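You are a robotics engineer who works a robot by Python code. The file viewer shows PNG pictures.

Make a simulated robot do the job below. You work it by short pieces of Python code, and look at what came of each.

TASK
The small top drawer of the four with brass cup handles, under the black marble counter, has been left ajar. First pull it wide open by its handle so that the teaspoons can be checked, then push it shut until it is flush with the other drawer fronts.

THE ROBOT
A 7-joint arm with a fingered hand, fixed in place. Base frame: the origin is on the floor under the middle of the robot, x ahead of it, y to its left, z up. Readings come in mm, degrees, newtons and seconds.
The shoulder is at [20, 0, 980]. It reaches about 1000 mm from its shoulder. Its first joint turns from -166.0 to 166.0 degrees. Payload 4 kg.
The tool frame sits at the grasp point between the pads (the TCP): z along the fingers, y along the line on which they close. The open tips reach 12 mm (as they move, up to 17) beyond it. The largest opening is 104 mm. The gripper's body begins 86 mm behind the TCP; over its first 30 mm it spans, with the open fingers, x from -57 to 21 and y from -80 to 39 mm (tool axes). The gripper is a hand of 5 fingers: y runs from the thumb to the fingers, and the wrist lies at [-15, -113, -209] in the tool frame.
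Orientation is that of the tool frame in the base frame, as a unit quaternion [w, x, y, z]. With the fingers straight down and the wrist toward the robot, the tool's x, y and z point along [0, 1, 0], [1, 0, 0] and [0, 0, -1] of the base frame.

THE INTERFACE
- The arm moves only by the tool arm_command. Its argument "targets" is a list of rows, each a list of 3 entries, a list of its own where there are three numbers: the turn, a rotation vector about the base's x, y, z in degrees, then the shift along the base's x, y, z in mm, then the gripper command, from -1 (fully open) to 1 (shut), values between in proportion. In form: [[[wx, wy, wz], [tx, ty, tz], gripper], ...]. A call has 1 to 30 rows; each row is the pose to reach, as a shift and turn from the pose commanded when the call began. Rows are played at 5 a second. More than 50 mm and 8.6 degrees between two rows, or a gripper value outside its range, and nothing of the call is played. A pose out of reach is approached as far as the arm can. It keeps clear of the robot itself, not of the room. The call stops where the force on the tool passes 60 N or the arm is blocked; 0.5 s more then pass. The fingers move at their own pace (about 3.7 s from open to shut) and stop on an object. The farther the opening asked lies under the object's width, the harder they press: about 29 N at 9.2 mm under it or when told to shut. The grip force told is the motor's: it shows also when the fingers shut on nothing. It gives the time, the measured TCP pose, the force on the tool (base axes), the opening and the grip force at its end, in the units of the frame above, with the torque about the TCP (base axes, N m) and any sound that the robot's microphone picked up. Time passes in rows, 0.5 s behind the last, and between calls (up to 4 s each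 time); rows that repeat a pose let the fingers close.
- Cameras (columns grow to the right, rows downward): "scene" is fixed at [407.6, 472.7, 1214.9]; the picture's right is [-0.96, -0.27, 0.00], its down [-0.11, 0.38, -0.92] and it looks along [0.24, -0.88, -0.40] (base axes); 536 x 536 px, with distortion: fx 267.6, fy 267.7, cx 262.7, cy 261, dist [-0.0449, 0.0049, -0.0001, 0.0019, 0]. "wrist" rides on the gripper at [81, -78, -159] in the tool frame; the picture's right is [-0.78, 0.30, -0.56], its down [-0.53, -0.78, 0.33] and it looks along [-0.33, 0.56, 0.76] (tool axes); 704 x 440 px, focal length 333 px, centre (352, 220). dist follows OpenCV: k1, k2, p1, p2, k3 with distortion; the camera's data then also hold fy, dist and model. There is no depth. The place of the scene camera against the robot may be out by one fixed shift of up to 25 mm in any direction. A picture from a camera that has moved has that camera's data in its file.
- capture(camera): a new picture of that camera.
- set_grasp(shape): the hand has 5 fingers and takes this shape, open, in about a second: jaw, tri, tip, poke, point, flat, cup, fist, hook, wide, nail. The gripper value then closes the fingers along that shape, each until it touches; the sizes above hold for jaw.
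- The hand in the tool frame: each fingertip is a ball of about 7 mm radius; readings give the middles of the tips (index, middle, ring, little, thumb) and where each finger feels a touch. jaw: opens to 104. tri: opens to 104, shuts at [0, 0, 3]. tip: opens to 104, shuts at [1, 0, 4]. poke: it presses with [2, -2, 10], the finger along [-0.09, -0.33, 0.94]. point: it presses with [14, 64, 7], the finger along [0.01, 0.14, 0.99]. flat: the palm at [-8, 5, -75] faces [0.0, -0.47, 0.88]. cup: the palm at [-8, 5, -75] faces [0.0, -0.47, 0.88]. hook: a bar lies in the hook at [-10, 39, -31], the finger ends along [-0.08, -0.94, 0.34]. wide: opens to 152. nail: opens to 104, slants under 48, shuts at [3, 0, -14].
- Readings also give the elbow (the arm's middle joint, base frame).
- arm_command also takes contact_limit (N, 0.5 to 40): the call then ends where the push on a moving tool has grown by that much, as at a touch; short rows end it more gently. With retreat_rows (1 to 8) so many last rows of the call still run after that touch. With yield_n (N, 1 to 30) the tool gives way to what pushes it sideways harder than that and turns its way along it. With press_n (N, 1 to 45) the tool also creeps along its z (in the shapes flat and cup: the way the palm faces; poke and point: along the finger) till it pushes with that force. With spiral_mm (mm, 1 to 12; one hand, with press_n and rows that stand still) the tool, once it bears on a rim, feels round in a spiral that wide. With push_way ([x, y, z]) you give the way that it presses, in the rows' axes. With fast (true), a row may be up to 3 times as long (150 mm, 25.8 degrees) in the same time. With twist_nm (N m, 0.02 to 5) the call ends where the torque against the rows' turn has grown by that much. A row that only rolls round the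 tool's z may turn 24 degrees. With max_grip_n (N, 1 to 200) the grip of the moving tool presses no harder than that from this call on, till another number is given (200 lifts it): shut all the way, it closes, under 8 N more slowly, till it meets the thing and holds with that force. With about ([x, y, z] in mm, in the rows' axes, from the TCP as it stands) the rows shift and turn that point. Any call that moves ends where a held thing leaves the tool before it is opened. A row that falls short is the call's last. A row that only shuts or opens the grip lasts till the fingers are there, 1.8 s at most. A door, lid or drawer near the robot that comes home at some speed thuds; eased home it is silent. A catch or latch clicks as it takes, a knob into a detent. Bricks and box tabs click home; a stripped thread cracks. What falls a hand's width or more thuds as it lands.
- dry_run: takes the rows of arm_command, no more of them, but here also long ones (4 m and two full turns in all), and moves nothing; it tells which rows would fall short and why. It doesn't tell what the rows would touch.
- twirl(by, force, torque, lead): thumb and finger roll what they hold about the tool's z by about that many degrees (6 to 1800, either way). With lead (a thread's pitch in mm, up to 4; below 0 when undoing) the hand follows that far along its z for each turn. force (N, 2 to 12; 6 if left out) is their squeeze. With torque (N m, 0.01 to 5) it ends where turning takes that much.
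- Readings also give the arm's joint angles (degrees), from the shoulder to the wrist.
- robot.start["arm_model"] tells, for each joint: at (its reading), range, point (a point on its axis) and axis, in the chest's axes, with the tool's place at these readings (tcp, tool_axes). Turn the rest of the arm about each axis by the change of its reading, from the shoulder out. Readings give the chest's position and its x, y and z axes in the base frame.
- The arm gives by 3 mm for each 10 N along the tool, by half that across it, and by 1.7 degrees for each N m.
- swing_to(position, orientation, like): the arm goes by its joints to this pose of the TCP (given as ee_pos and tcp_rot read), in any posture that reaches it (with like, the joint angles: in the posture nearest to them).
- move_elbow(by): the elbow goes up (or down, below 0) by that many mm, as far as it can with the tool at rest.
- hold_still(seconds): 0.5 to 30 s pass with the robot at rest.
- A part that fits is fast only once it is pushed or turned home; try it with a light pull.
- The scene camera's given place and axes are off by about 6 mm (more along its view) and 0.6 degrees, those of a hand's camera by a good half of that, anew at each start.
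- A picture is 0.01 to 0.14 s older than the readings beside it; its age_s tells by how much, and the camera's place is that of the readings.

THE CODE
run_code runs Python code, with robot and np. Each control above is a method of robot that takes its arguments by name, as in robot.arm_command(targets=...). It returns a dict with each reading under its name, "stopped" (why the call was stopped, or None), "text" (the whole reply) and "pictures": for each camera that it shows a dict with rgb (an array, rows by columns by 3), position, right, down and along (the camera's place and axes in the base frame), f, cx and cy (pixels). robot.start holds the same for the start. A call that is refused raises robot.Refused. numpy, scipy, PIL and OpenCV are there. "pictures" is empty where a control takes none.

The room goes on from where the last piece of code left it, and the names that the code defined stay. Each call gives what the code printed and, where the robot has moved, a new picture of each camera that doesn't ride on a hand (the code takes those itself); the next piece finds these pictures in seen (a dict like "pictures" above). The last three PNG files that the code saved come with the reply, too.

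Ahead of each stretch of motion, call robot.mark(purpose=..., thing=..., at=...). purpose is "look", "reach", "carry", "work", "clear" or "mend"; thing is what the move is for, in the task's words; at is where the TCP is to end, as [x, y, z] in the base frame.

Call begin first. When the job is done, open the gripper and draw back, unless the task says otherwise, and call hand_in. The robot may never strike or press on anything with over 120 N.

Request:
begin()

```text
The code runs in /workdir/runs/start0.
t: 0.0
ee_pos: [147.7, -477.7, 915.7]
tcp_rot: [0.0, 0.708, 0.707, 0.001]
contact_force: [0.1, 0.2, -0.1]
wrist_torque: [0.02, 0.01, 0.03]
opening: 103.7
grasp_force: 0.1
shape: jaw
fingertips: [[5.9, 57.9, 3.1], [-11.0, 58.7, 4.0], [-27.3, 58.6, -0.4], [-42.8, 57.8, -18.9], [0.6, -59.1, 2.4]]
joint angles: [91.4, 26.1, 4.0, 94.9, 39.9, 64.0, -107.5]
elbow: [15.2, -168.4, 1322.4]
chest position: [-0.3, -0.5, 980.3]
chest axes: [[1.0, 0.0, 0.0], [0.0, 1.0, 0.0], [0.0, 0.0, 1.0]]
at 0 s; pictures: scene
```

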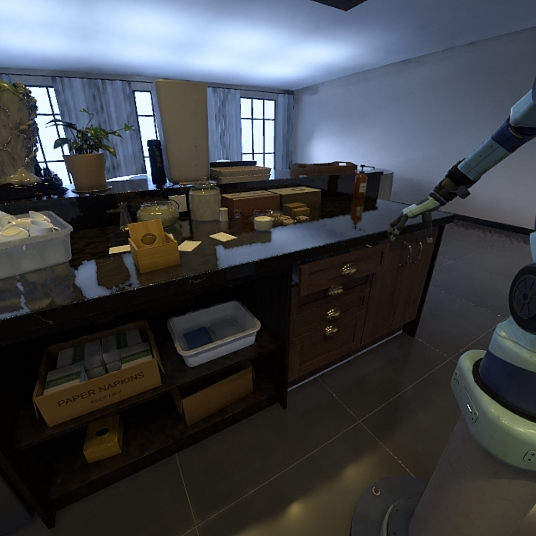

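```python
from PIL import Image
import cv2, json
print(robot.start.keys())
print(robot.start['text'])
print(robot.start['arm_model'])
s=robot.capture(camera='scene'); w=robot.capture(camera='wrist')
S=s['pictures']['scene']; W=w['pictures']['wrist']
print({k:v for k,v in S.items() if k!='rgb'}); print({k:v for k,v in W.items() if k!='rgb'})
def gam(a,g=0.6): return (255*(a/255.)**g).astype(np.uint8)
Image.fromarray(gam(S['rgb'][200:420,260:480])).resize((1100,1100),Image.BICUBIC).save('a.png')
Image.fromarray(gam(W['rgb'])).resize((1408,880),Image.BICUBIC).save('b.png')
```

```text
dict_keys(['stopped', 'text', 't', 'ee_pos', 'tcp_rot', 'contact_force', 'wrist_torque', 'opening', 'grasp_force', 'shape', 'fingertips', 'joint angles', 'elbow', 'chest position', 'chest axes', 'pictures', 'arm_model'])
t: 0.0
ee_pos: [147.7, -477.7, 915.7]
tcp_rot: [0.0, 0.708, 0.707, 0.001]
contact_force: [0.1, 0.2, -0.1]
wrist_torque: [0.02, 0.01, 0.03]
opening: 103.7
grasp_force: 0.1
shape: jaw
fingertips: [[5.9, 57.9, 3.1], [-11.0, 58.7, 4.0], [-27.3, 58.6, -0.4], [-42.8, 57.8, -18.9], [0.6, -59.1, 2.4]]
joint angles: [91.4, 26.1, 4.0, 94.9, 39.9, 64.0, -107.5]
elbow: [15.2, -168.4, 1322.4]
chest position: [-0.3, -0.5, 980.3]
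chest axes: [[1.0, 0.0, 0.0], [0.0, 1.0, 0.0], [0.0, 0.0, 1.0]]
{'at': [91.39, 26.07, 3.96, 94.88, 39.94, 63.97, -107.52], 'range': [[-164.0, 164.0], [-84.0, 118.0], [-147.0, 147.0], [2.0, 152.0], [-164.0, 164.0], [-115.0, 115.0], [-172.0, 172.0]], 'point': [[20.0, 0.0, -190.0], [20.0, 0.0, 0.0], [18.8, -50.1, 102.4], [15.9, -167.0, 341.3], [21.8, -271.2, 278.9], [34.2, -492.6, 146.3], [76.3, -492.6, 90.4]], 'axis': [[0.0, 0.0, -1.0], [0.9997, -0.0243, 0.0], [-0.0107, -0.4394, 0.8982], [0.9988, 0.0378, 0.0304], [0.0481, -0.8568, -0.5133], [0.7616, -0.3011, 0.5739], [0.6018, 0.0, -0.7986]], 'slides': [False, False, False, False, False, False, False], 'tcp': [147.7, -477.6, -63.0], 'tool_axes': [[0.0, 1.0, 0.0], [1.0, 0.0, 0.0], [0.0, 0.0, -1.0]]}
{'position': array([ 407.6,  472.7, 1214.9]), 'right': array([-0.9638, -0.2664,  0.    ]), 'down': array([-0.1056,  0.3821, -0.9181]), 'along': array([ 0.2446, -0.8849, -0.3965]), 'f': 267.6, 'cx': 262.7, 'cy': 261.0, 'fy': 267.7, 'dist': array([-0.0449,  0.0049, -0.0001,  0.0019,  0.    ]), 'model': 'radial', 'age_s': 0.074}
{'position': array([  69.2, -397.2, 1076.9]), 'right': array([ 0.2944, -0.7768,  0.5567]), 'down': array([-0.7771, -0.5336, -0.3336]), 'along': array([ 0.5562, -0.3344, -0.7608]), 'f': 332.9, 'cx': 352.0, 'cy': 220.0, 'age_s': 0.031}
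at 0 s; pictures: a.png, b.png
```

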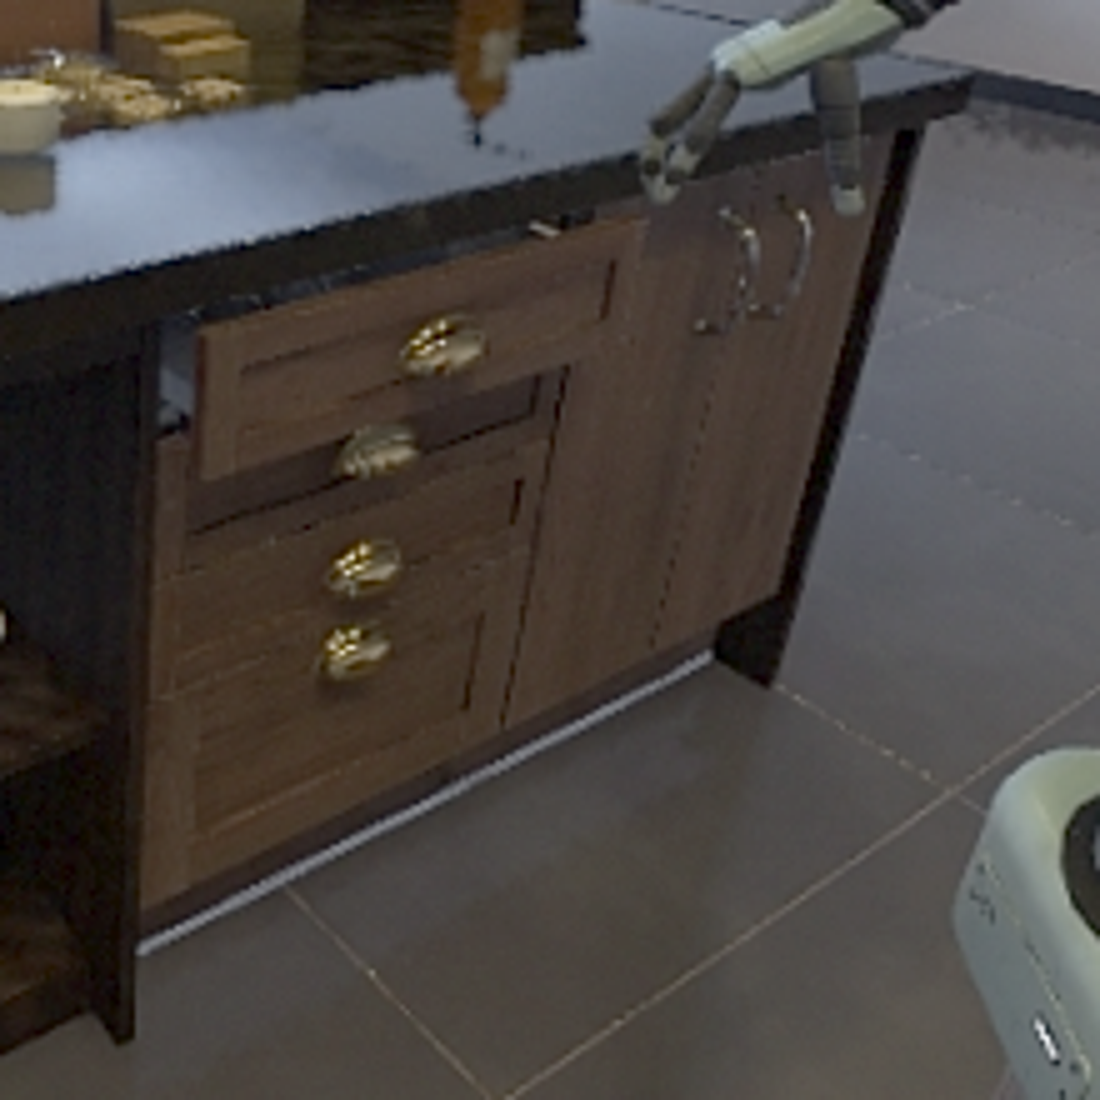

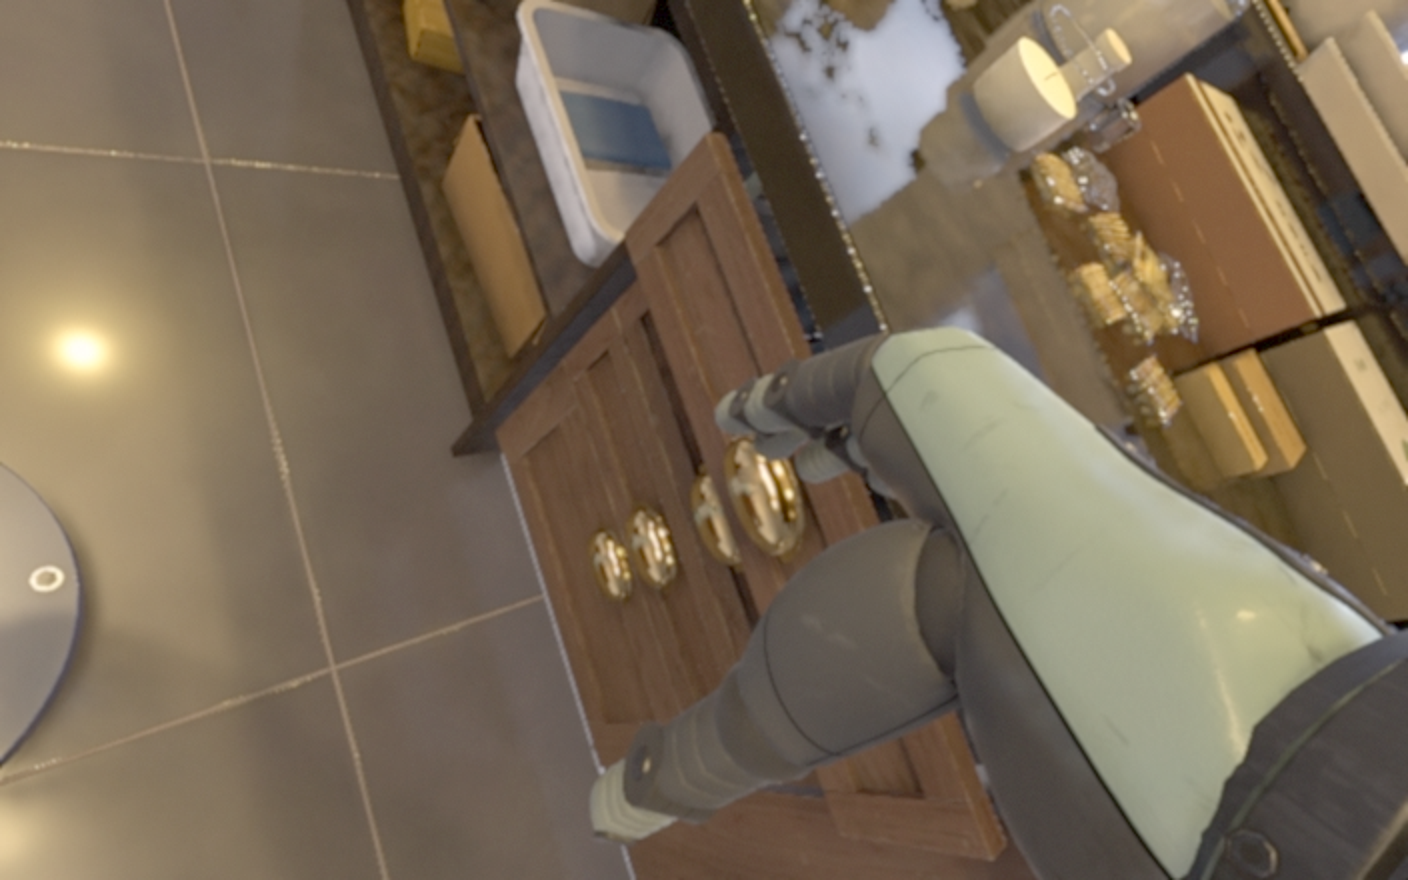

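```python
def ray(C,u,v):
    K=np.array([[C['f'],0,C['cx']],[0,C.get('fy',C['f']),C['cy']],[0,0,1.]])
    if 'dist' in C: x,y=cv2.undistortPoints(np.array([[[u,v]]],float),K,np.array(C['dist']))[0,0]
    else: x,y=(u-C['cx'])/C['f'],(v-C['cy'])/C['f']
    d=x*np.array(C['right'])+y*np.array(C['down'])+np.array(C['along'])
    return np.array(C['position'],float),d/np.linalg.norm(d)
def proj(C,P):
    P=np.atleast_2d(P).astype(float)-C['position']
    X=np.stack([P@C['right'],P@C['down'],P@C['along']],1)
    K=np.array([[C['f'],0,C['cx']],[0,C.get('fy',C['f']),C['cy']],[0,0,1.]])
    return cv2.projectPoints(X,np.zeros(3),np.zeros(3),K,np.array(C.get('dist',np.zeros(5)),float))[0][:,0]
def tri(*rs):
    A=np.zeros((3,3));b=np.zeros(3)
    for o,d in rs:
        M=np.eye(3)-np.outer(d,d);A+=M;b+=M@o
    P=np.linalg.solve(A,b)
    return P,[round(float(np.linalg.norm(np.cross(P-o,d))),1) for o,d in rs]
def onplane(r,p,n):
    o,d=r;n=np.array(n,float);return o+d*((np.array(p)-o)@n)/(d@n)
np.set_printoptions(precision=1,suppress=True)
sa=lambda x,y: ray(S,260+(x+.5)/5-.5,200+(y+.5)/5-.5)
wa=lambda x,y: ray(W,(x+.5)/2-.5,(y+.5)/2-.5)
for n,a,b in [('TL',(203,330),(716,135)),('BL',(200,482),(626,238)),('TR',(645,219),(995,858)),('BR',(628,345),(840,832)),('h1',(443,347),(765,495)),('h2',(377,452),(720,518)),('h3',(366,568),(653,547)),('h4',(356,652),(611,565)),('floor',(290,886),(545,597)),('leg',(133,1042),(453,455)),('bottomL',(140,912),(497,432))]:
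    print(n,*tri(sa(*a),wa(*b)))
for p in [(0,146),(208,160),(400,177),(332,668),(545,597),(0,778)]: print(onplane(wa(*p),[0,0,0],[0,0,1]))
Image.fromarray(gam(W['rgb'][190:320,280:430])).resize((1200,1040),Image.BICUBIC).save('b.png')
Image.fromarray(gam(S['rgb'][250:350,305:375])).resize((840,1200),Image.BICUBIC).save('a.png')
```

```text
TL [ 513.2 -448.5  794.4] [6.0, 6.0]
BL [ 507.2 -445.3  665.5] [5.8, 5.8]
TR [ 151.3 -792.3  799.1] [7.9, 7.9]
BR [ 148.5 -780.9  679.9] [5.0, 5.0]
h1 [ 325.4 -616.7  726.3] [8.3, 8.3]
h2 [ 367.2 -656.3  596.1] [8.5, 8.5]
h3 [ 364.9 -655.1  471.5] [6.6, 6.6]
h4 [ 364.1 -654.5  372.9] [6.3, 6.3]
floor [ 405.1 -700.     3.9] [1.7, 1.7]
leg [ 540.7 -455.5    2.7] [1.5, 1.5]
bottomL [ 543.6 -483.4  152.5] [2.8, 2.8]
[596.2 250.9   0. ]
[759.9  91.3   0. ]
[ 958.  -114.3    0. ]
[ 183.5 -471.8    0. ]
[ 404.7 -700.3    0. ]
[ -36.6 -243.3    0. ]
at 0 s; pictures: b.png, a.png
```

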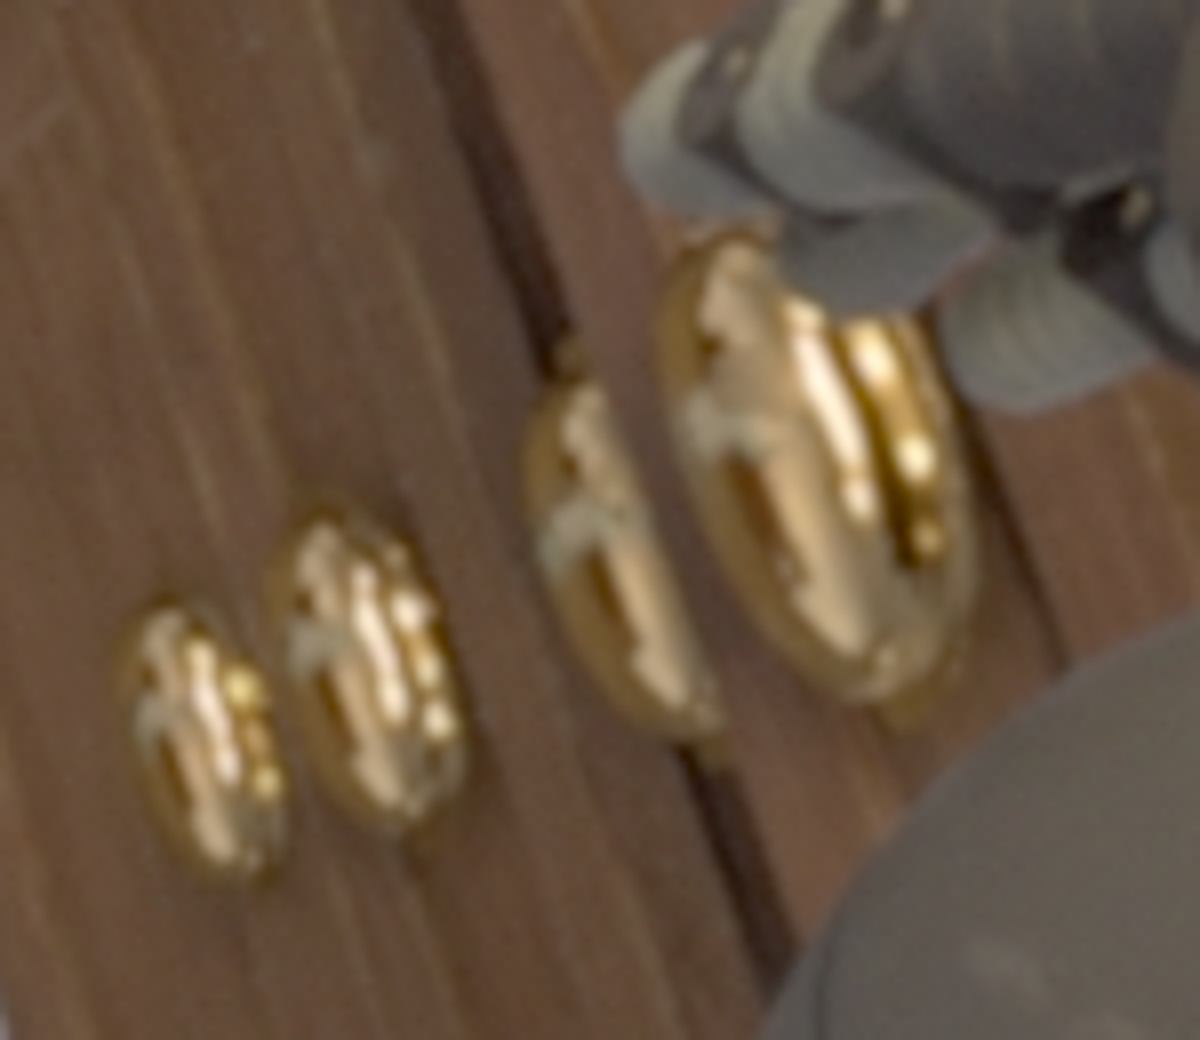

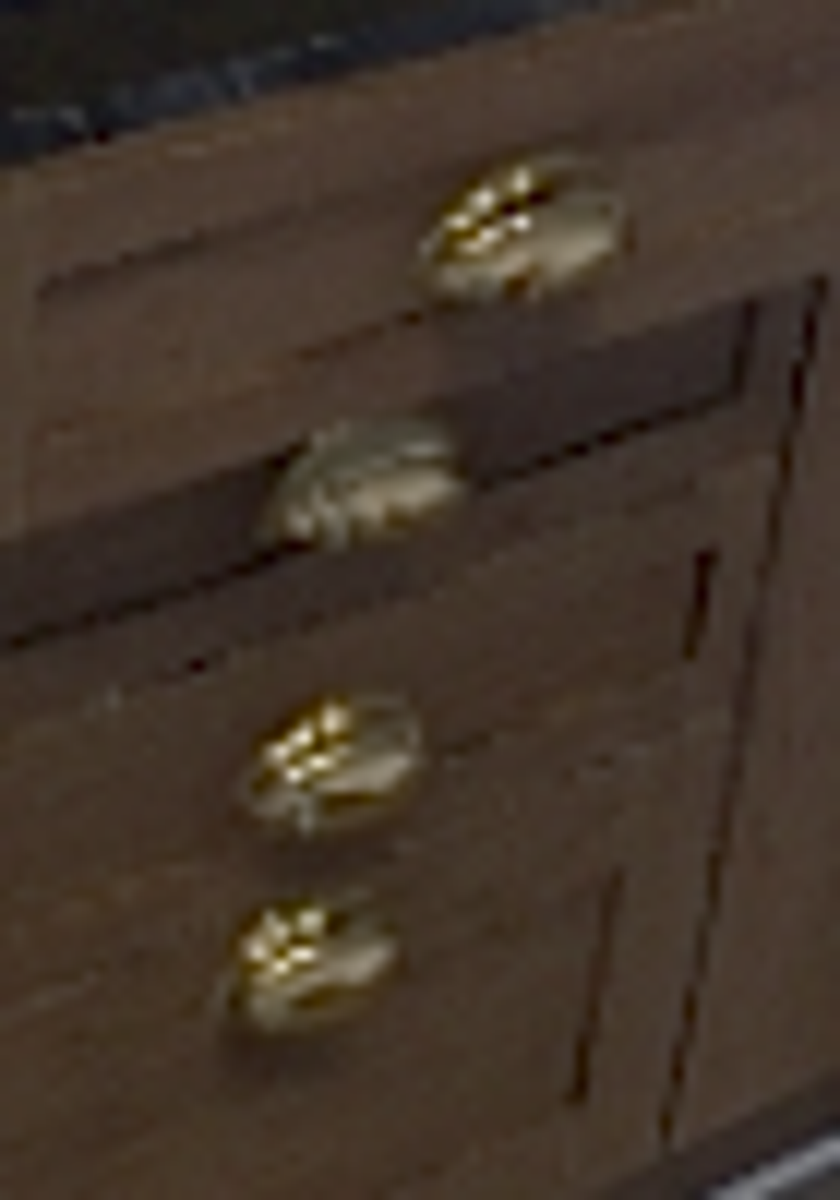

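```python
from scipy.spatial.transform import Rotation as Rot, Slerp
from scipy.optimize import least_squares
AM=robot.start['arm_model']; CH=np.array(robot.start['chest position'])
def fk(q,allp=False):
    R=np.eye(3);p=np.zeros(3);pts=[]
    for i in range(7):
        a=np.array(AM['axis'][i]);a=a/np.linalg.norm(a);c=np.array(AM['point'][i])
        pts.append(R@c+p+CH)
        Ri=Rot.from_rotvec(a*np.radians(q[i]-AM['at'][i])).as_matrix()
        p=R@(c-Ri@c)+p;R=R@Ri
    T=R@np.array(AM['tcp'])+p+CH;RT=R@np.array(AM['tool_axes']).T
    return (T,RT,pts) if allp else (T,RT)
def q2R(q): return Rot.from_quat([q[1],q[2],q[3],q[0]]).as_matrix()
def R2q(R): q=Rot.from_matrix(R).as_quat();return [q[3],q[0],q[1],q[2]]
lo,hi=np.array(AM['range']).T
def ik(P,R,q0,w=0.02):
    def f(q):
        T,RT=fk(q);return np.r_[T-P,5*np.degrees(Rot.from_matrix(RT@R.T).as_rotvec()),w*(q-q0)]
    r=least_squares(f,np.clip(q0,lo+.1,hi-.1),bounds=(lo,hi));return r.x,np.linalg.norm(r.fun[:6])
ang=np.radians(44.3); t_=np.array([np.cos(ang),np.sin(ang),0]); n_=np.array([-np.sin(ang),np.cos(ang),0]); up=np.array([0,0,1.])
H=np.array([325.4,-616.7,726.3])
def Rup(pitch=0,yaw=0):
    R=np.stack([-t_,-up,-n_],1)
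    return Rot.from_rotvec(up*np.radians(yaw)).as_matrix()@Rot.from_rotvec(t_*np.radians(pitch)).as_matrix()@R
print(Rup(10)[:,2]*100)
P0=np.array(robot.start['ee_pos']);R0=q2R(robot.start['tcp_rot'])
rv=np.degrees(Rot.from_matrix(Rup()@R0.T).as_rotvec());print(rv,np.linalg.norm(rv))
P1=H+n_*130-up*20
for rvv in (rv,rv*(1-360/np.linalg.norm(rv))):
    q=np.array(AM['at'])
    for k in np.linspace(0,1,11)[1:]:
        q,e=ik(P0+(P1-P0)*k,Rot.from_rotvec(np.radians(rvv*k)).as_matrix()@R0,q);print(q,round(e,1),fk(q,1)[2][3],fk(q,1)[2][5])
    for d in (20,-60,100,200,300,350,400):
        q,e=ik(H+n_*d,Rup(),q);print(d,q,round(e,1),fk(q,1)[2][3],fk(q,1)[2][5])
    print()
rows=[[list(rv),list(P1-P0),-1]]+[[list(rv),list(H+n_*d-P0),-1] for d in (0,100,200,250,300,350,400)]
print(robot.dry_run(targets=rows)['text'])
```

```text
[ 68.8 -70.5 -17.4]
[-100.5   42.4  100.4] 148.25847962833464
[  89.9   25.5    5.9   98.2   37.1   56.3 -118.9] 0.0 [  20.  -164.4 1323.1] [  59.4 -478.3 1112.7]
[  88.9   25.2    8.3  102.1   34.8   47.6 -130.6] 0.0 [  22.7 -162.2 1324.2] [  81.8 -460.  1095.7]
[  88.9   25.4   11.4  106.3   33.3   37.8 -143.1] 0.0 [  22.7 -163.7 1323.4] [  99.9 -439.4 1073.7]
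[  90.9   26.8   16.4  110.5   32.5   26.8 -156.6] 0.0 [  16.9 -171.9 1319.4] [ 113.4 -418.2 1046.6]
[  96.4   30.2   24.8  114.4   30.    14.4 -169.8] 0.0 [  -1.5 -190.8 1308.5] [ 121.7 -398.1 1014.9]
[ 103.    36.4   33.9  117.5   14.3    1.5 -172. ] 0.0 [ -31.  -220.1 1286.3] [ 125.  -380.8  979.3]
[ 102.7   41.7   33.3  119.4   -2.4   -9.6 -172. ] 0.0 [ -35.9 -247.2 1263.9] [ 123.6 -367.6  940.8]
[  97.8   46.    26.4  119.8  -17.4  -20.5 -172. ] 0.0 [ -17.6 -271.4 1244.2] [ 118.2 -359.8  900.5]
[  88.9   50.1   14.4  118.6  -29.4  -32.5 -172. ] 0.0 [  25.4 -291.8 1224.2] [ 109.6 -358.3  859.7]
[  76.    55.6   -1.8  115.7  -36.4  -46.5 -172. ] 0.0 [  95.3 -304.6 1195.2] [  99.2 -363.4  819.8]
20 [  72.6   56.8    2.6   99.9  -37.4  -31.8 -164.7] 0.0 [ 114.8 -303.9 1188.4] [ 176.  -442.1  839.8]
-60 [  71.8   62.3    6.9   85.1  -41.5  -21.6 -159.7] 0.0 [ 124.7 -320.  1157.2] [ 231.9 -499.4  839.8]
100 [  76.3   53.2    1.1  112.7  -36.8  -40.6 -170.3] 0.0 [  91.7 -296.  1208.1] [ 120.1 -384.9  839.8]
200 [  76.8   51.4   -7.8  126.1  -40.6  -54.7 -172. ] 0.0 [  87.5 -289.7 1217.2] [  50.3 -313.3  839.8]
300 [  73.1   56.3  -24.3  136.5  -46.9  -74.2 -172. ] 0.0 [ 111.3 -303.  1191.2] [ -19.5 -241.7  839.8]
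350 [  70.7   63.4  -34.4  140.   -50.   -87.5 -172. ] 0.0 [ 131.9 -321.4 1150.2] [ -54.5 -205.9  839.8]
400 [  69.    75.2  -44.4  142.3  -51.8 -103.8 -172. ] 0.0 [ 151.5 -343.5 1077.1] [ -89.4 -170.1  839.8]

[ 92.7  32.4   3.   92.5  46.7  66.5 -94.4] 0.0 [   9.9 -203.8 1301.2] [  15.2 -515.6 1084.1]
[ 94.4  37.9   2.6  91.8  54.1  67.4 -82.1] 0.0 [   1.6 -233.3 1280.1] [  -4.1 -525.6 1037.5]
[ 96.2  42.7   2.6  93.   62.1  66.8 -70.9] 0.0 [  -8.4 -256.5 1259.7] [ -20.2 -522.2  988.3]
[ 97.9  46.6   3.2  95.8  70.8  64.7 -60.8] 0.0 [ -18.4 -274.2 1241.2] [ -29.7 -506.3  940.5]
[ 99.3  49.9   4.4  99.7  80.5  61.4 -51.7] 0.0 [ -27.5 -287.5 1224.9] [ -30.2 -480.7  897.7]
[100.3  52.6   6.3 104.4  91.5  57.4 -43.7] 0.0 [ -34.2 -297.7 1210.8] [ -20.4 -449.6  862.8]
[100.6  54.9   9.  109.  104.   52.9 -36.4] 0.0 [ -37.3 -306.  1199. ] [  -0.6 -417.7  837.6]
[ 99.8  56.6  12.3 112.9 118.2  48.2 -29.4] 0.0 [ -34.6 -312.9 1189.7] [  27.9 -390.   822.9]
[ 98.   57.6  15.9 115.3 133.5  43.2 -21.6] 0.0 [ -25.3 -318.3 1183.6] [  62.3 -370.8  817.6]
[ 95.6  58.1  19.5 115.7 148.6  37.1 -12.7] 0.0 [ -11.9 -321.7 1180.8] [  99.2 -363.4  819.8]
20 [ 88.2  59.8  22.4  99.9 152.9  24.4  -9.3] 0.0 [  29.7 -328.6 1171.6] [ 176.  -442.1  839.8]
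-60 [ 83.3  65.1  23.8  85.1 153.6  15.4  -7.9] 0.0 [  59.7 -342.9 1140.2] [ 231.9 -499.4  839.8]
100 [ 94.1  56.   21.3 112.6 150.2  32.4 -11.1] 0.0 [  -2.9 -314.9 1192.4] [ 120.1 -384.9  839.8]
200 [102.5  53.4  18.5 126.1 143.4  41.8 -13.3] 0.0 [ -46.1 -298.2 1207.1] [  50.3 -313.3  839.8]
300 [112.6  52.8  12.5 136.5 131.7  50.1 -16.3] 0.0 [ -96.7 -280.  1209.9] [ -19.6 -241.7  839.8]
350 [118.5  53.2   7.7 140.  123.3  53.5 -17.9] 0.0 [-125.6 -267.9 1207.9] [ -54.5 -206.   839.8]
400 [124.8  53.7   1.8 142.3 113.3  56.5 -19.2] 0.0 [-155.1 -252.2 1205. ] [ -89.4 -170.2  839.8]

every row is in reach
fingertips at the last pose, as now bent (base frame): [[44.0, -337.0, 670.0], [57.0, -326.0, 669.0], [66.0, -311.0, 669.0], [63.0, -287.0, 671.0], [47.0, -332.0, 787.0]]
at 0 s; pictures: scene
```

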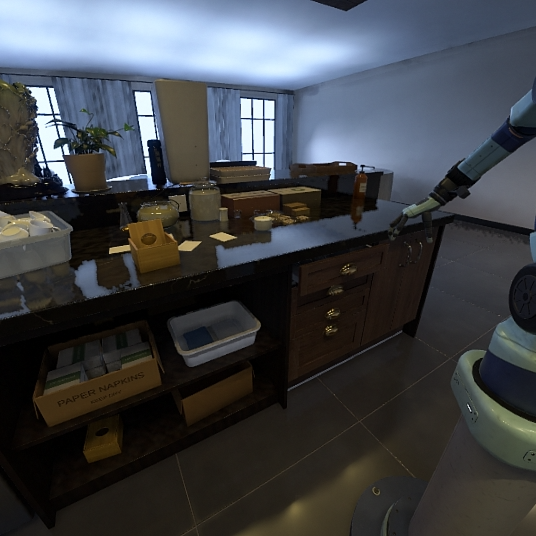

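```python
robot.mark(purpose='reach',thing='brass cup handle of the small top drawer',at=list(H+n_*90-up*20))
r=robot.set_grasp(shape='hook');print(r['text'])
W1=robot.capture(camera='wrist')['pictures']['wrist']
Image.fromarray(gam(W1['rgb'])).resize((1408,880),Image.BICUBIC).save('b.png')
def D(P): P=np.array(P)-H;return np.array([P@t_,P@n_,P[2]+H[2]])
def B(s,d,z): return H*[1,1,0]+t_*s+n_*d+up*z
def rect(C,d,s0,s1,z0,z1,k):
    ss,zz=np.meshgrid(np.arange(s1,s0,-1/k),np.arange(z1,z0,-1/k))
    P=(H*[1,1,0]+n_*d)+ss[...,None]*t_+zz[...,None]*up
    uv=proj(C,P.reshape(-1,3)).reshape(*ss.shape,2).astype(np.float32)
    return cv2.remap(gam(C['rgb']),uv[...,0],uv[...,1],cv2.INTER_CUBIC)
for p in ([513.2,-448.5,794.4],[507.2,-445.3,665.5],[151.3,-792.3,799.1],[148.5,-780.9,679.9],[543.6,-483.4,152.5],[367.2,-656.3,596.1]): print(D(p))
Image.fromarray(np.vstack([rect(W1,-8,-300,300,600,880,2),rect(S,-8,-300,300,600,880,2)])).save('a.png')
```

```text
t: 1.6
ee_pos: [147.7, -477.7, 915.7]
tcp_rot: [0.0, 0.708, 0.707, 0.001]
contact_force: [-0.7, -0.7, -0.1]
wrist_torque: [-0.03, -0.01, -0.02]
opening: 40.0
grasp_force: 0.0
shape: hook
fingertips: [[7.8, 34.1, -16.0], [-10.7, 38.9, -8.9], [-29.1, 34.3, -13.0], [-46.8, 25.5, -27.7], [47.2, 51.1, -42.9]]
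joint angles: [91.4, 26.1, 4.0, 94.9, 39.9, 64.0, -107.5]
elbow: [15.2, -168.4, 1322.4]
chest position: [-0.3, -0.5, 980.3]
chest axes: [[1.0, 0.0, 0.0], [0.0, 1.0, 0.0], [0.0, 0.0, 1.0]]
[251.9 -10.8 794.4]
[249.8  -4.3 665.5]
[-247.2   -4.1  799.1]
[-241.3    6.   679.9]
[249.3 -57.  152.5]
[  2.3 -57.5 596.1]
at 2 s; pictures: scene, b.png, a.png
```

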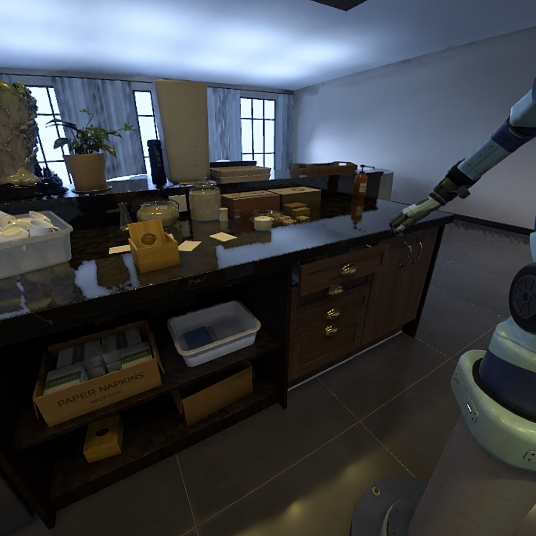

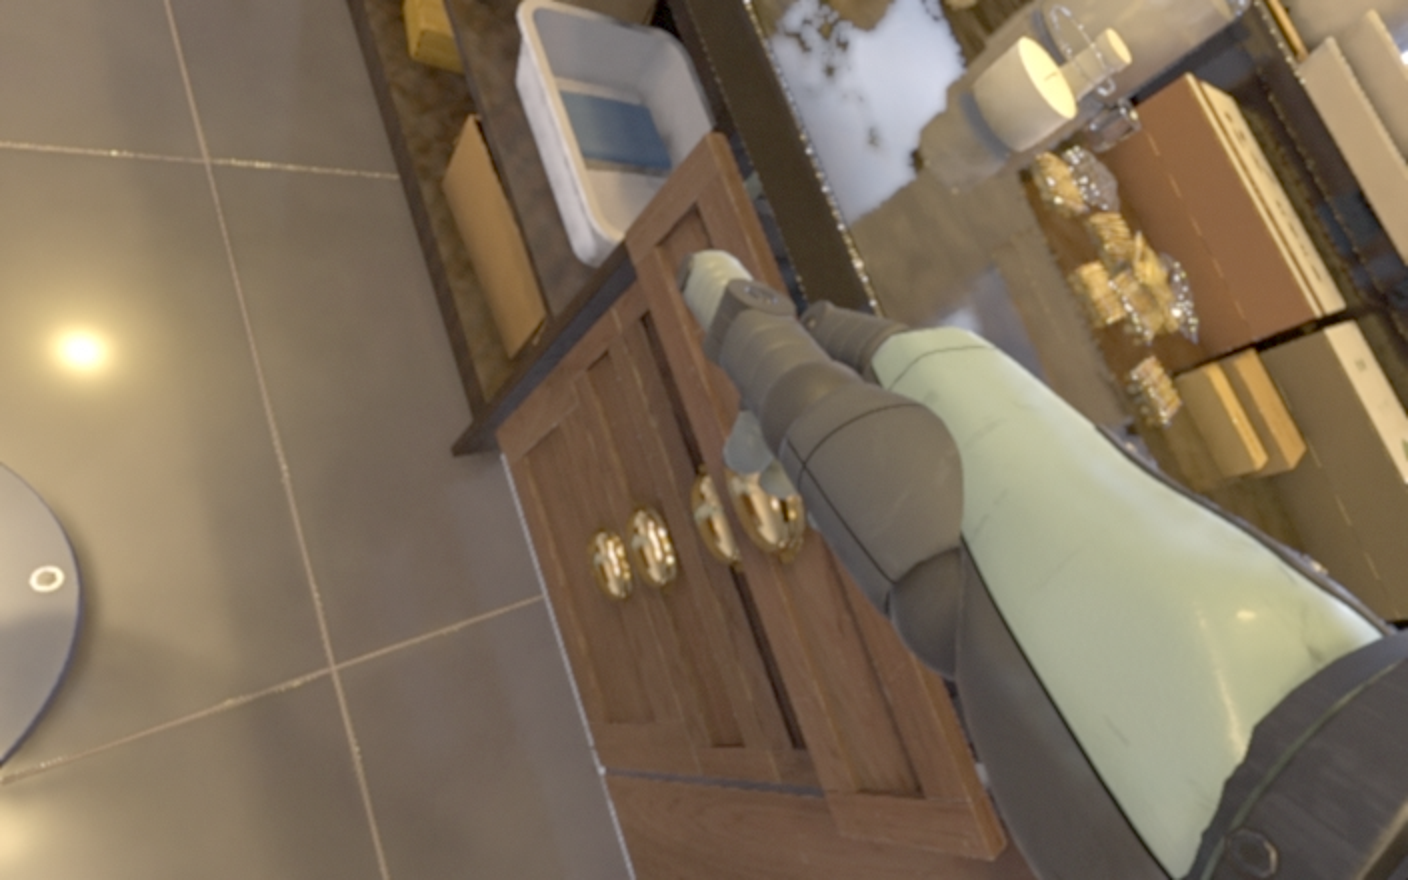

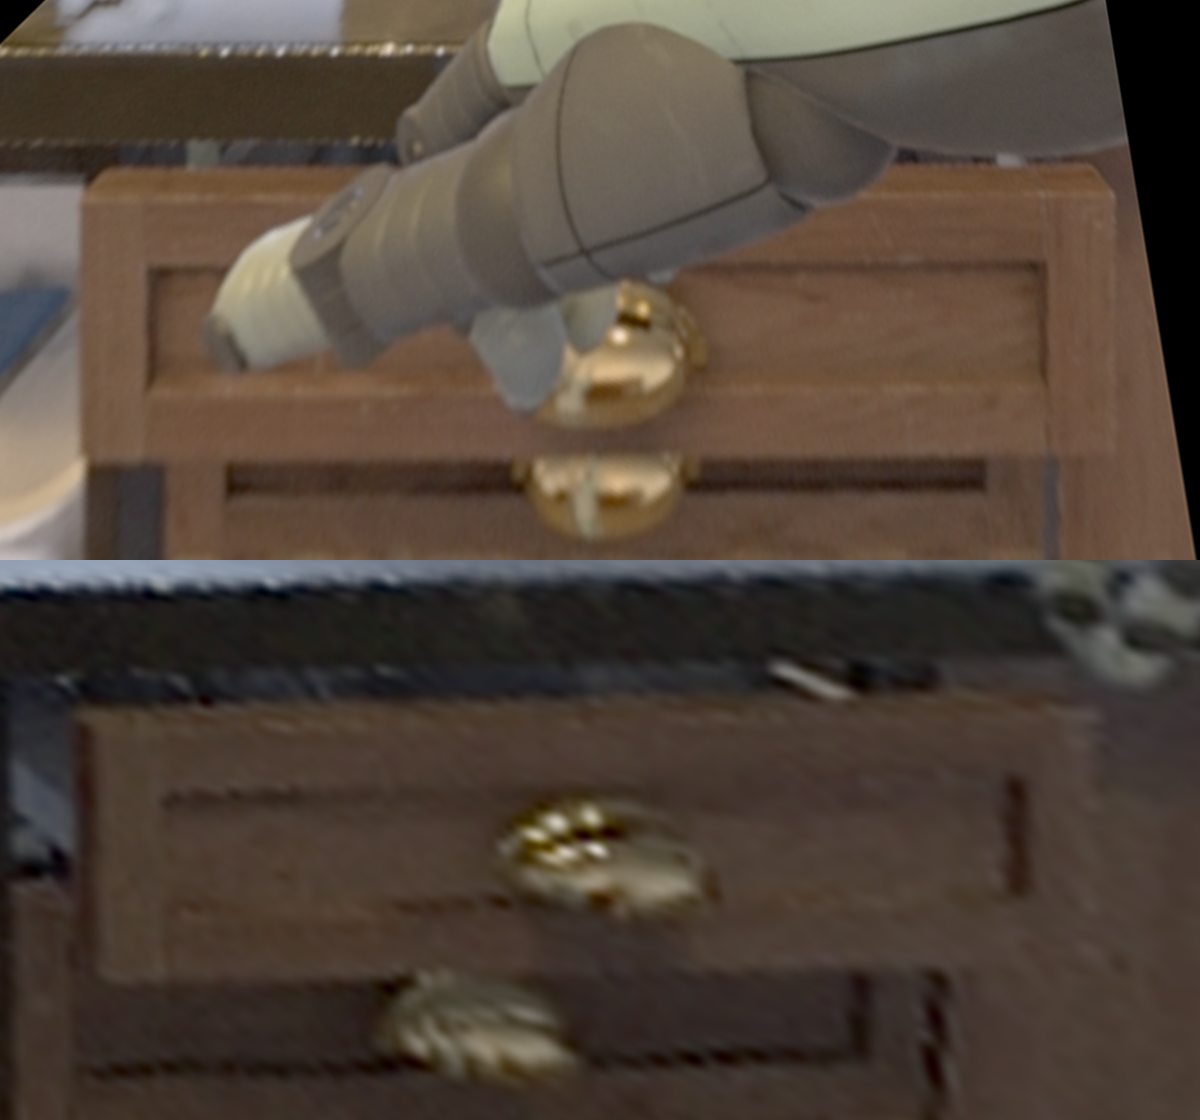

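```python
cmdP=P0.copy();cmdR=R0.copy()
def ease(N,a=0.25):
    x=(np.arange(N)+.5)/N;v=np.minimum(1,np.minimum(x,1-x)/a);return np.cumsum(v)/v.sum()
def mkrows(P,R,N,g=-1,a=0.25):
    rv=np.degrees(Rot.from_matrix(R@cmdR.T).as_rotvec())
    return [[list(map(float,rv*k)),list(map(float,(P-cmdP)*k)),g] for k in ease(N,a)]
def rep(r):
    P=np.array(r['ee_pos']);R=q2R(r['tcp_rot']);F=np.array(r['contact_force'])
    print(r['text']);print('TCP sdz',D(P),'F sdz',np.array([F@t_,F@n_,F[2]]),'stopped',r['stopped'])
    print('tips sdz',[D(P+R@np.array(f)) for f in r['fingertips']])
def go(P,R,N,g=-1,a=0.25,**kw):
    global cmdP,cmdR,last
    r=robot.arm_command(targets=mkrows(P,R,N,g,a),**kw);last=r
    if r['stopped']: cmdP=np.array(r['ee_pos']);cmdR=q2R(r['tcp_rot'])
    else: cmdP=np.array(P,float);cmdR=R.copy()
    rep(r);return r
P1=B(-11,75,715)
dr=robot.dry_run(targets=mkrows(P1,Rup(),24));print(dr['text'])
if dr['text'].startswith('every row'):
    robot.mark(purpose='reach',thing='brass cup handle of the small top drawer',at=list(P1))
    go(P1,Rup(),24)
    W2=robot.capture(camera='wrist')['pictures']['wrist']
    Image.fromarray(gam(W2['rgb'])).resize((1408,880),Image.BICUBIC).save('b.png')
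```

```text
every row is in reach
fingertips at the last pose, as now bent (base frame): [[248.0, -565.0, 682.0], [266.0, -557.0, 677.0], [277.0, -541.0, 682.0], [280.0, -517.0, 691.0], [201.0, -573.0, 665.0]]
t: 7.0
ee_pos: [264.3, -570.9, 716.7]
tcp_rot: [-0.265, 0.267, -0.653, 0.657]
contact_force: [1.2, 0.1, -0.1]
wrist_torque: [0.0, -0.01, 0.04]
opening: 39.8
grasp_force: 0.0
shape: hook
fingertips: [[8.0, 33.4, -15.4], [-10.6, 36.9, -9.7], [-28.4, 31.3, -16.5], [-47.0, 20.2, -30.8], [48.6, 48.7, -41.4]]
joint angles: [67.6, 56.4, -8.7, 107.3, -39.0, -43.0, -160.2]
elbow: [138.9, -292.5, 1187.9]
joints allow a turn about the tool's z of: [360.0, -70.0]
chest position: [-0.3, -0.5, 980.3]
chest axes: [[1.0, 0.0, 0.0], [0.0, 1.0, 0.0], [0.0, 0.0, 1.0]]
TCP sdz [-11.7  75.5 716.7] F sdz [ 0.9 -0.8 -0.1] stopped None
tips sdz [array([-19.9,  90.7, 683.3]), array([ -1.3,  85. , 679.7]), array([ 16.5,  91.8, 685.2]), array([ 35.2, 106.1, 696.1]), array([-60.5, 116.7, 668.1])]
at 7 s; pictures: scene, b.png
```

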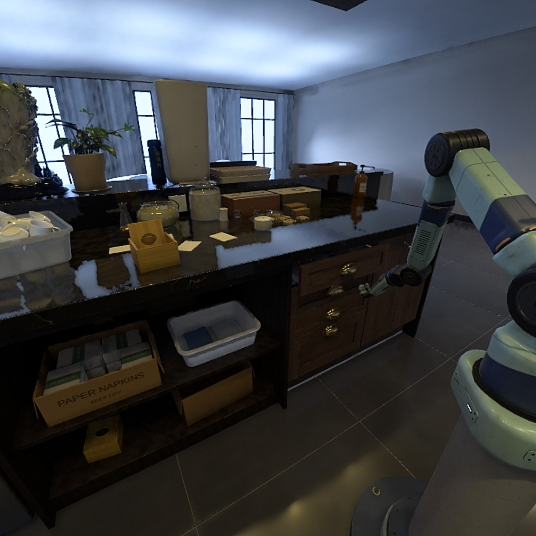

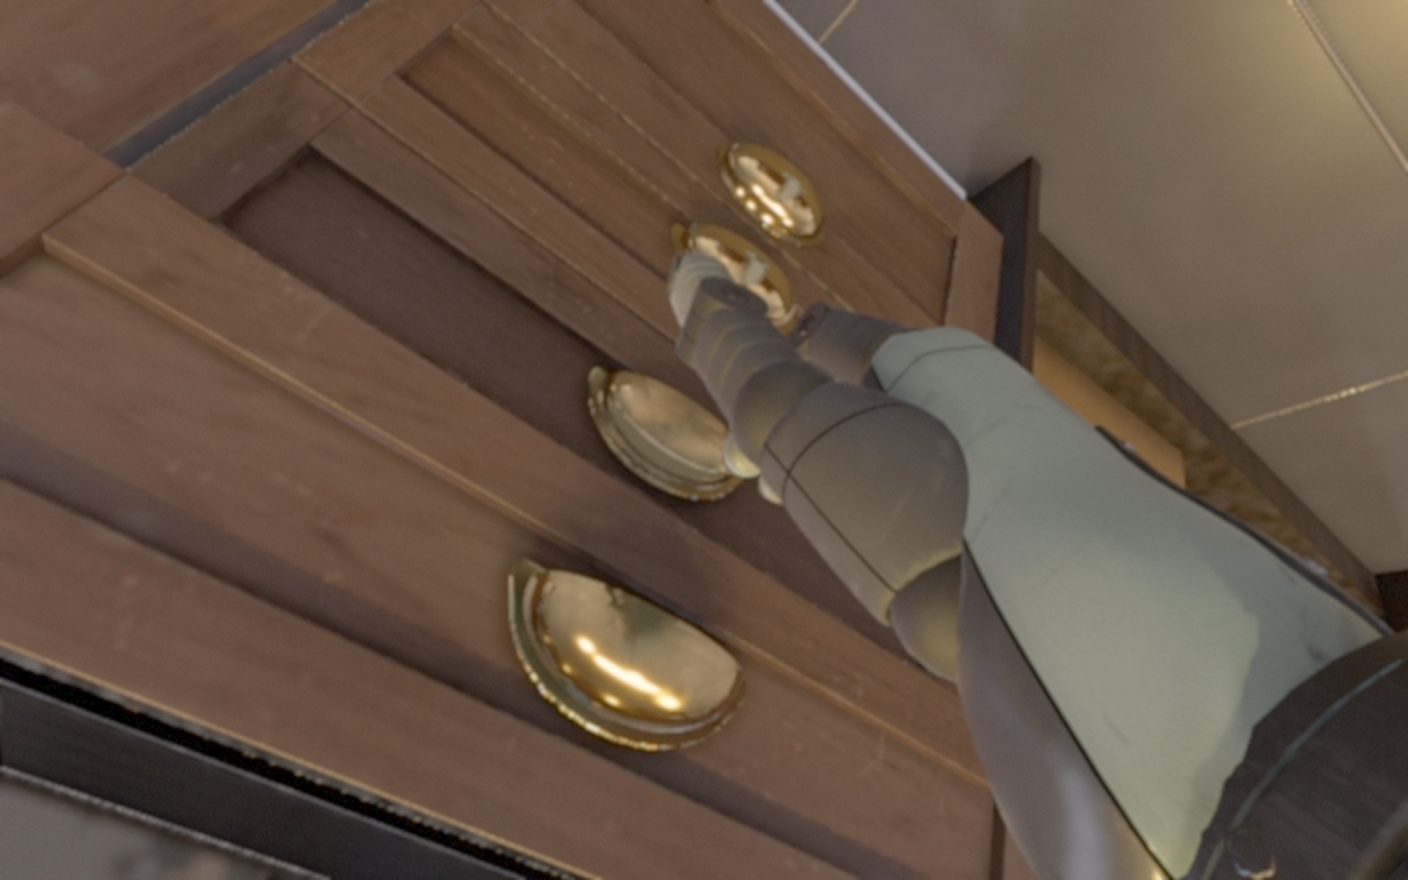

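```python
c=robot.capture(camera='wrist');print(c['text']);W2=c['pictures']['wrist']
ims=[W2['rgb'].astype(float)]+[robot.capture(camera='wrist')['pictures']['wrist']['rgb'].astype(float) for _ in range(2)]
W2=dict(W2,rgb=np.mean(ims,0))
r2=lambda C,x,y: ray(C,(x+.5)/2-.5,(y+.5)/2-.5)
for n,a,b in [('BR outer',(840,833),(7,102)),('leg',(453,455),(1033,158)),('floor',(545,597),(820,42)),('h4',(611,565),(772,193)),('botL',(497,432),(966,201)),('d2 panel BR',(711,746),(311,146)),('d1 panel BR',(857,790),(44,238))]:
    P,e=tri(r2(W1,*a),r2(W2,*b));print(n,D(P),e)
Image.fromarray(np.vstack([rect(W1,0,-300,300,620,860,2.4),rect(W2,0,-300,300,620,860,2.4)])).save('a.png')
Image.fromarray(gam(W2['rgb'][265:390,240:390])).resize((1200,1000),Image.BICUBIC).save('b.png')
Image.fromarray(gam(W1['rgb'][205:295,335:425])).resize((1080,1080),Image.BICUBIC).save('c.png')
```

```text
taken
BR outer [-245.9    0.9  667.6] [3.2, 3.2]
leg [246.2  -8.6  74.5] [0.2, 0.2]
floor [ -5.1 -53.  142.6] [2.2, 2.2]
h4 [ -1.3 -23.8 411.3] [2.4, 2.4]
botL [ 325.3 -165.1 -105. ] [2.3, 2.3]
d2 panel BR [-144.2   97.1  689.8] [1.2, 1.2]
d1 panel BR [-213.5   -1.4  698.2] [3.7, 3.7]
at 7 s; pictures: a.png, b.png, c.png
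```

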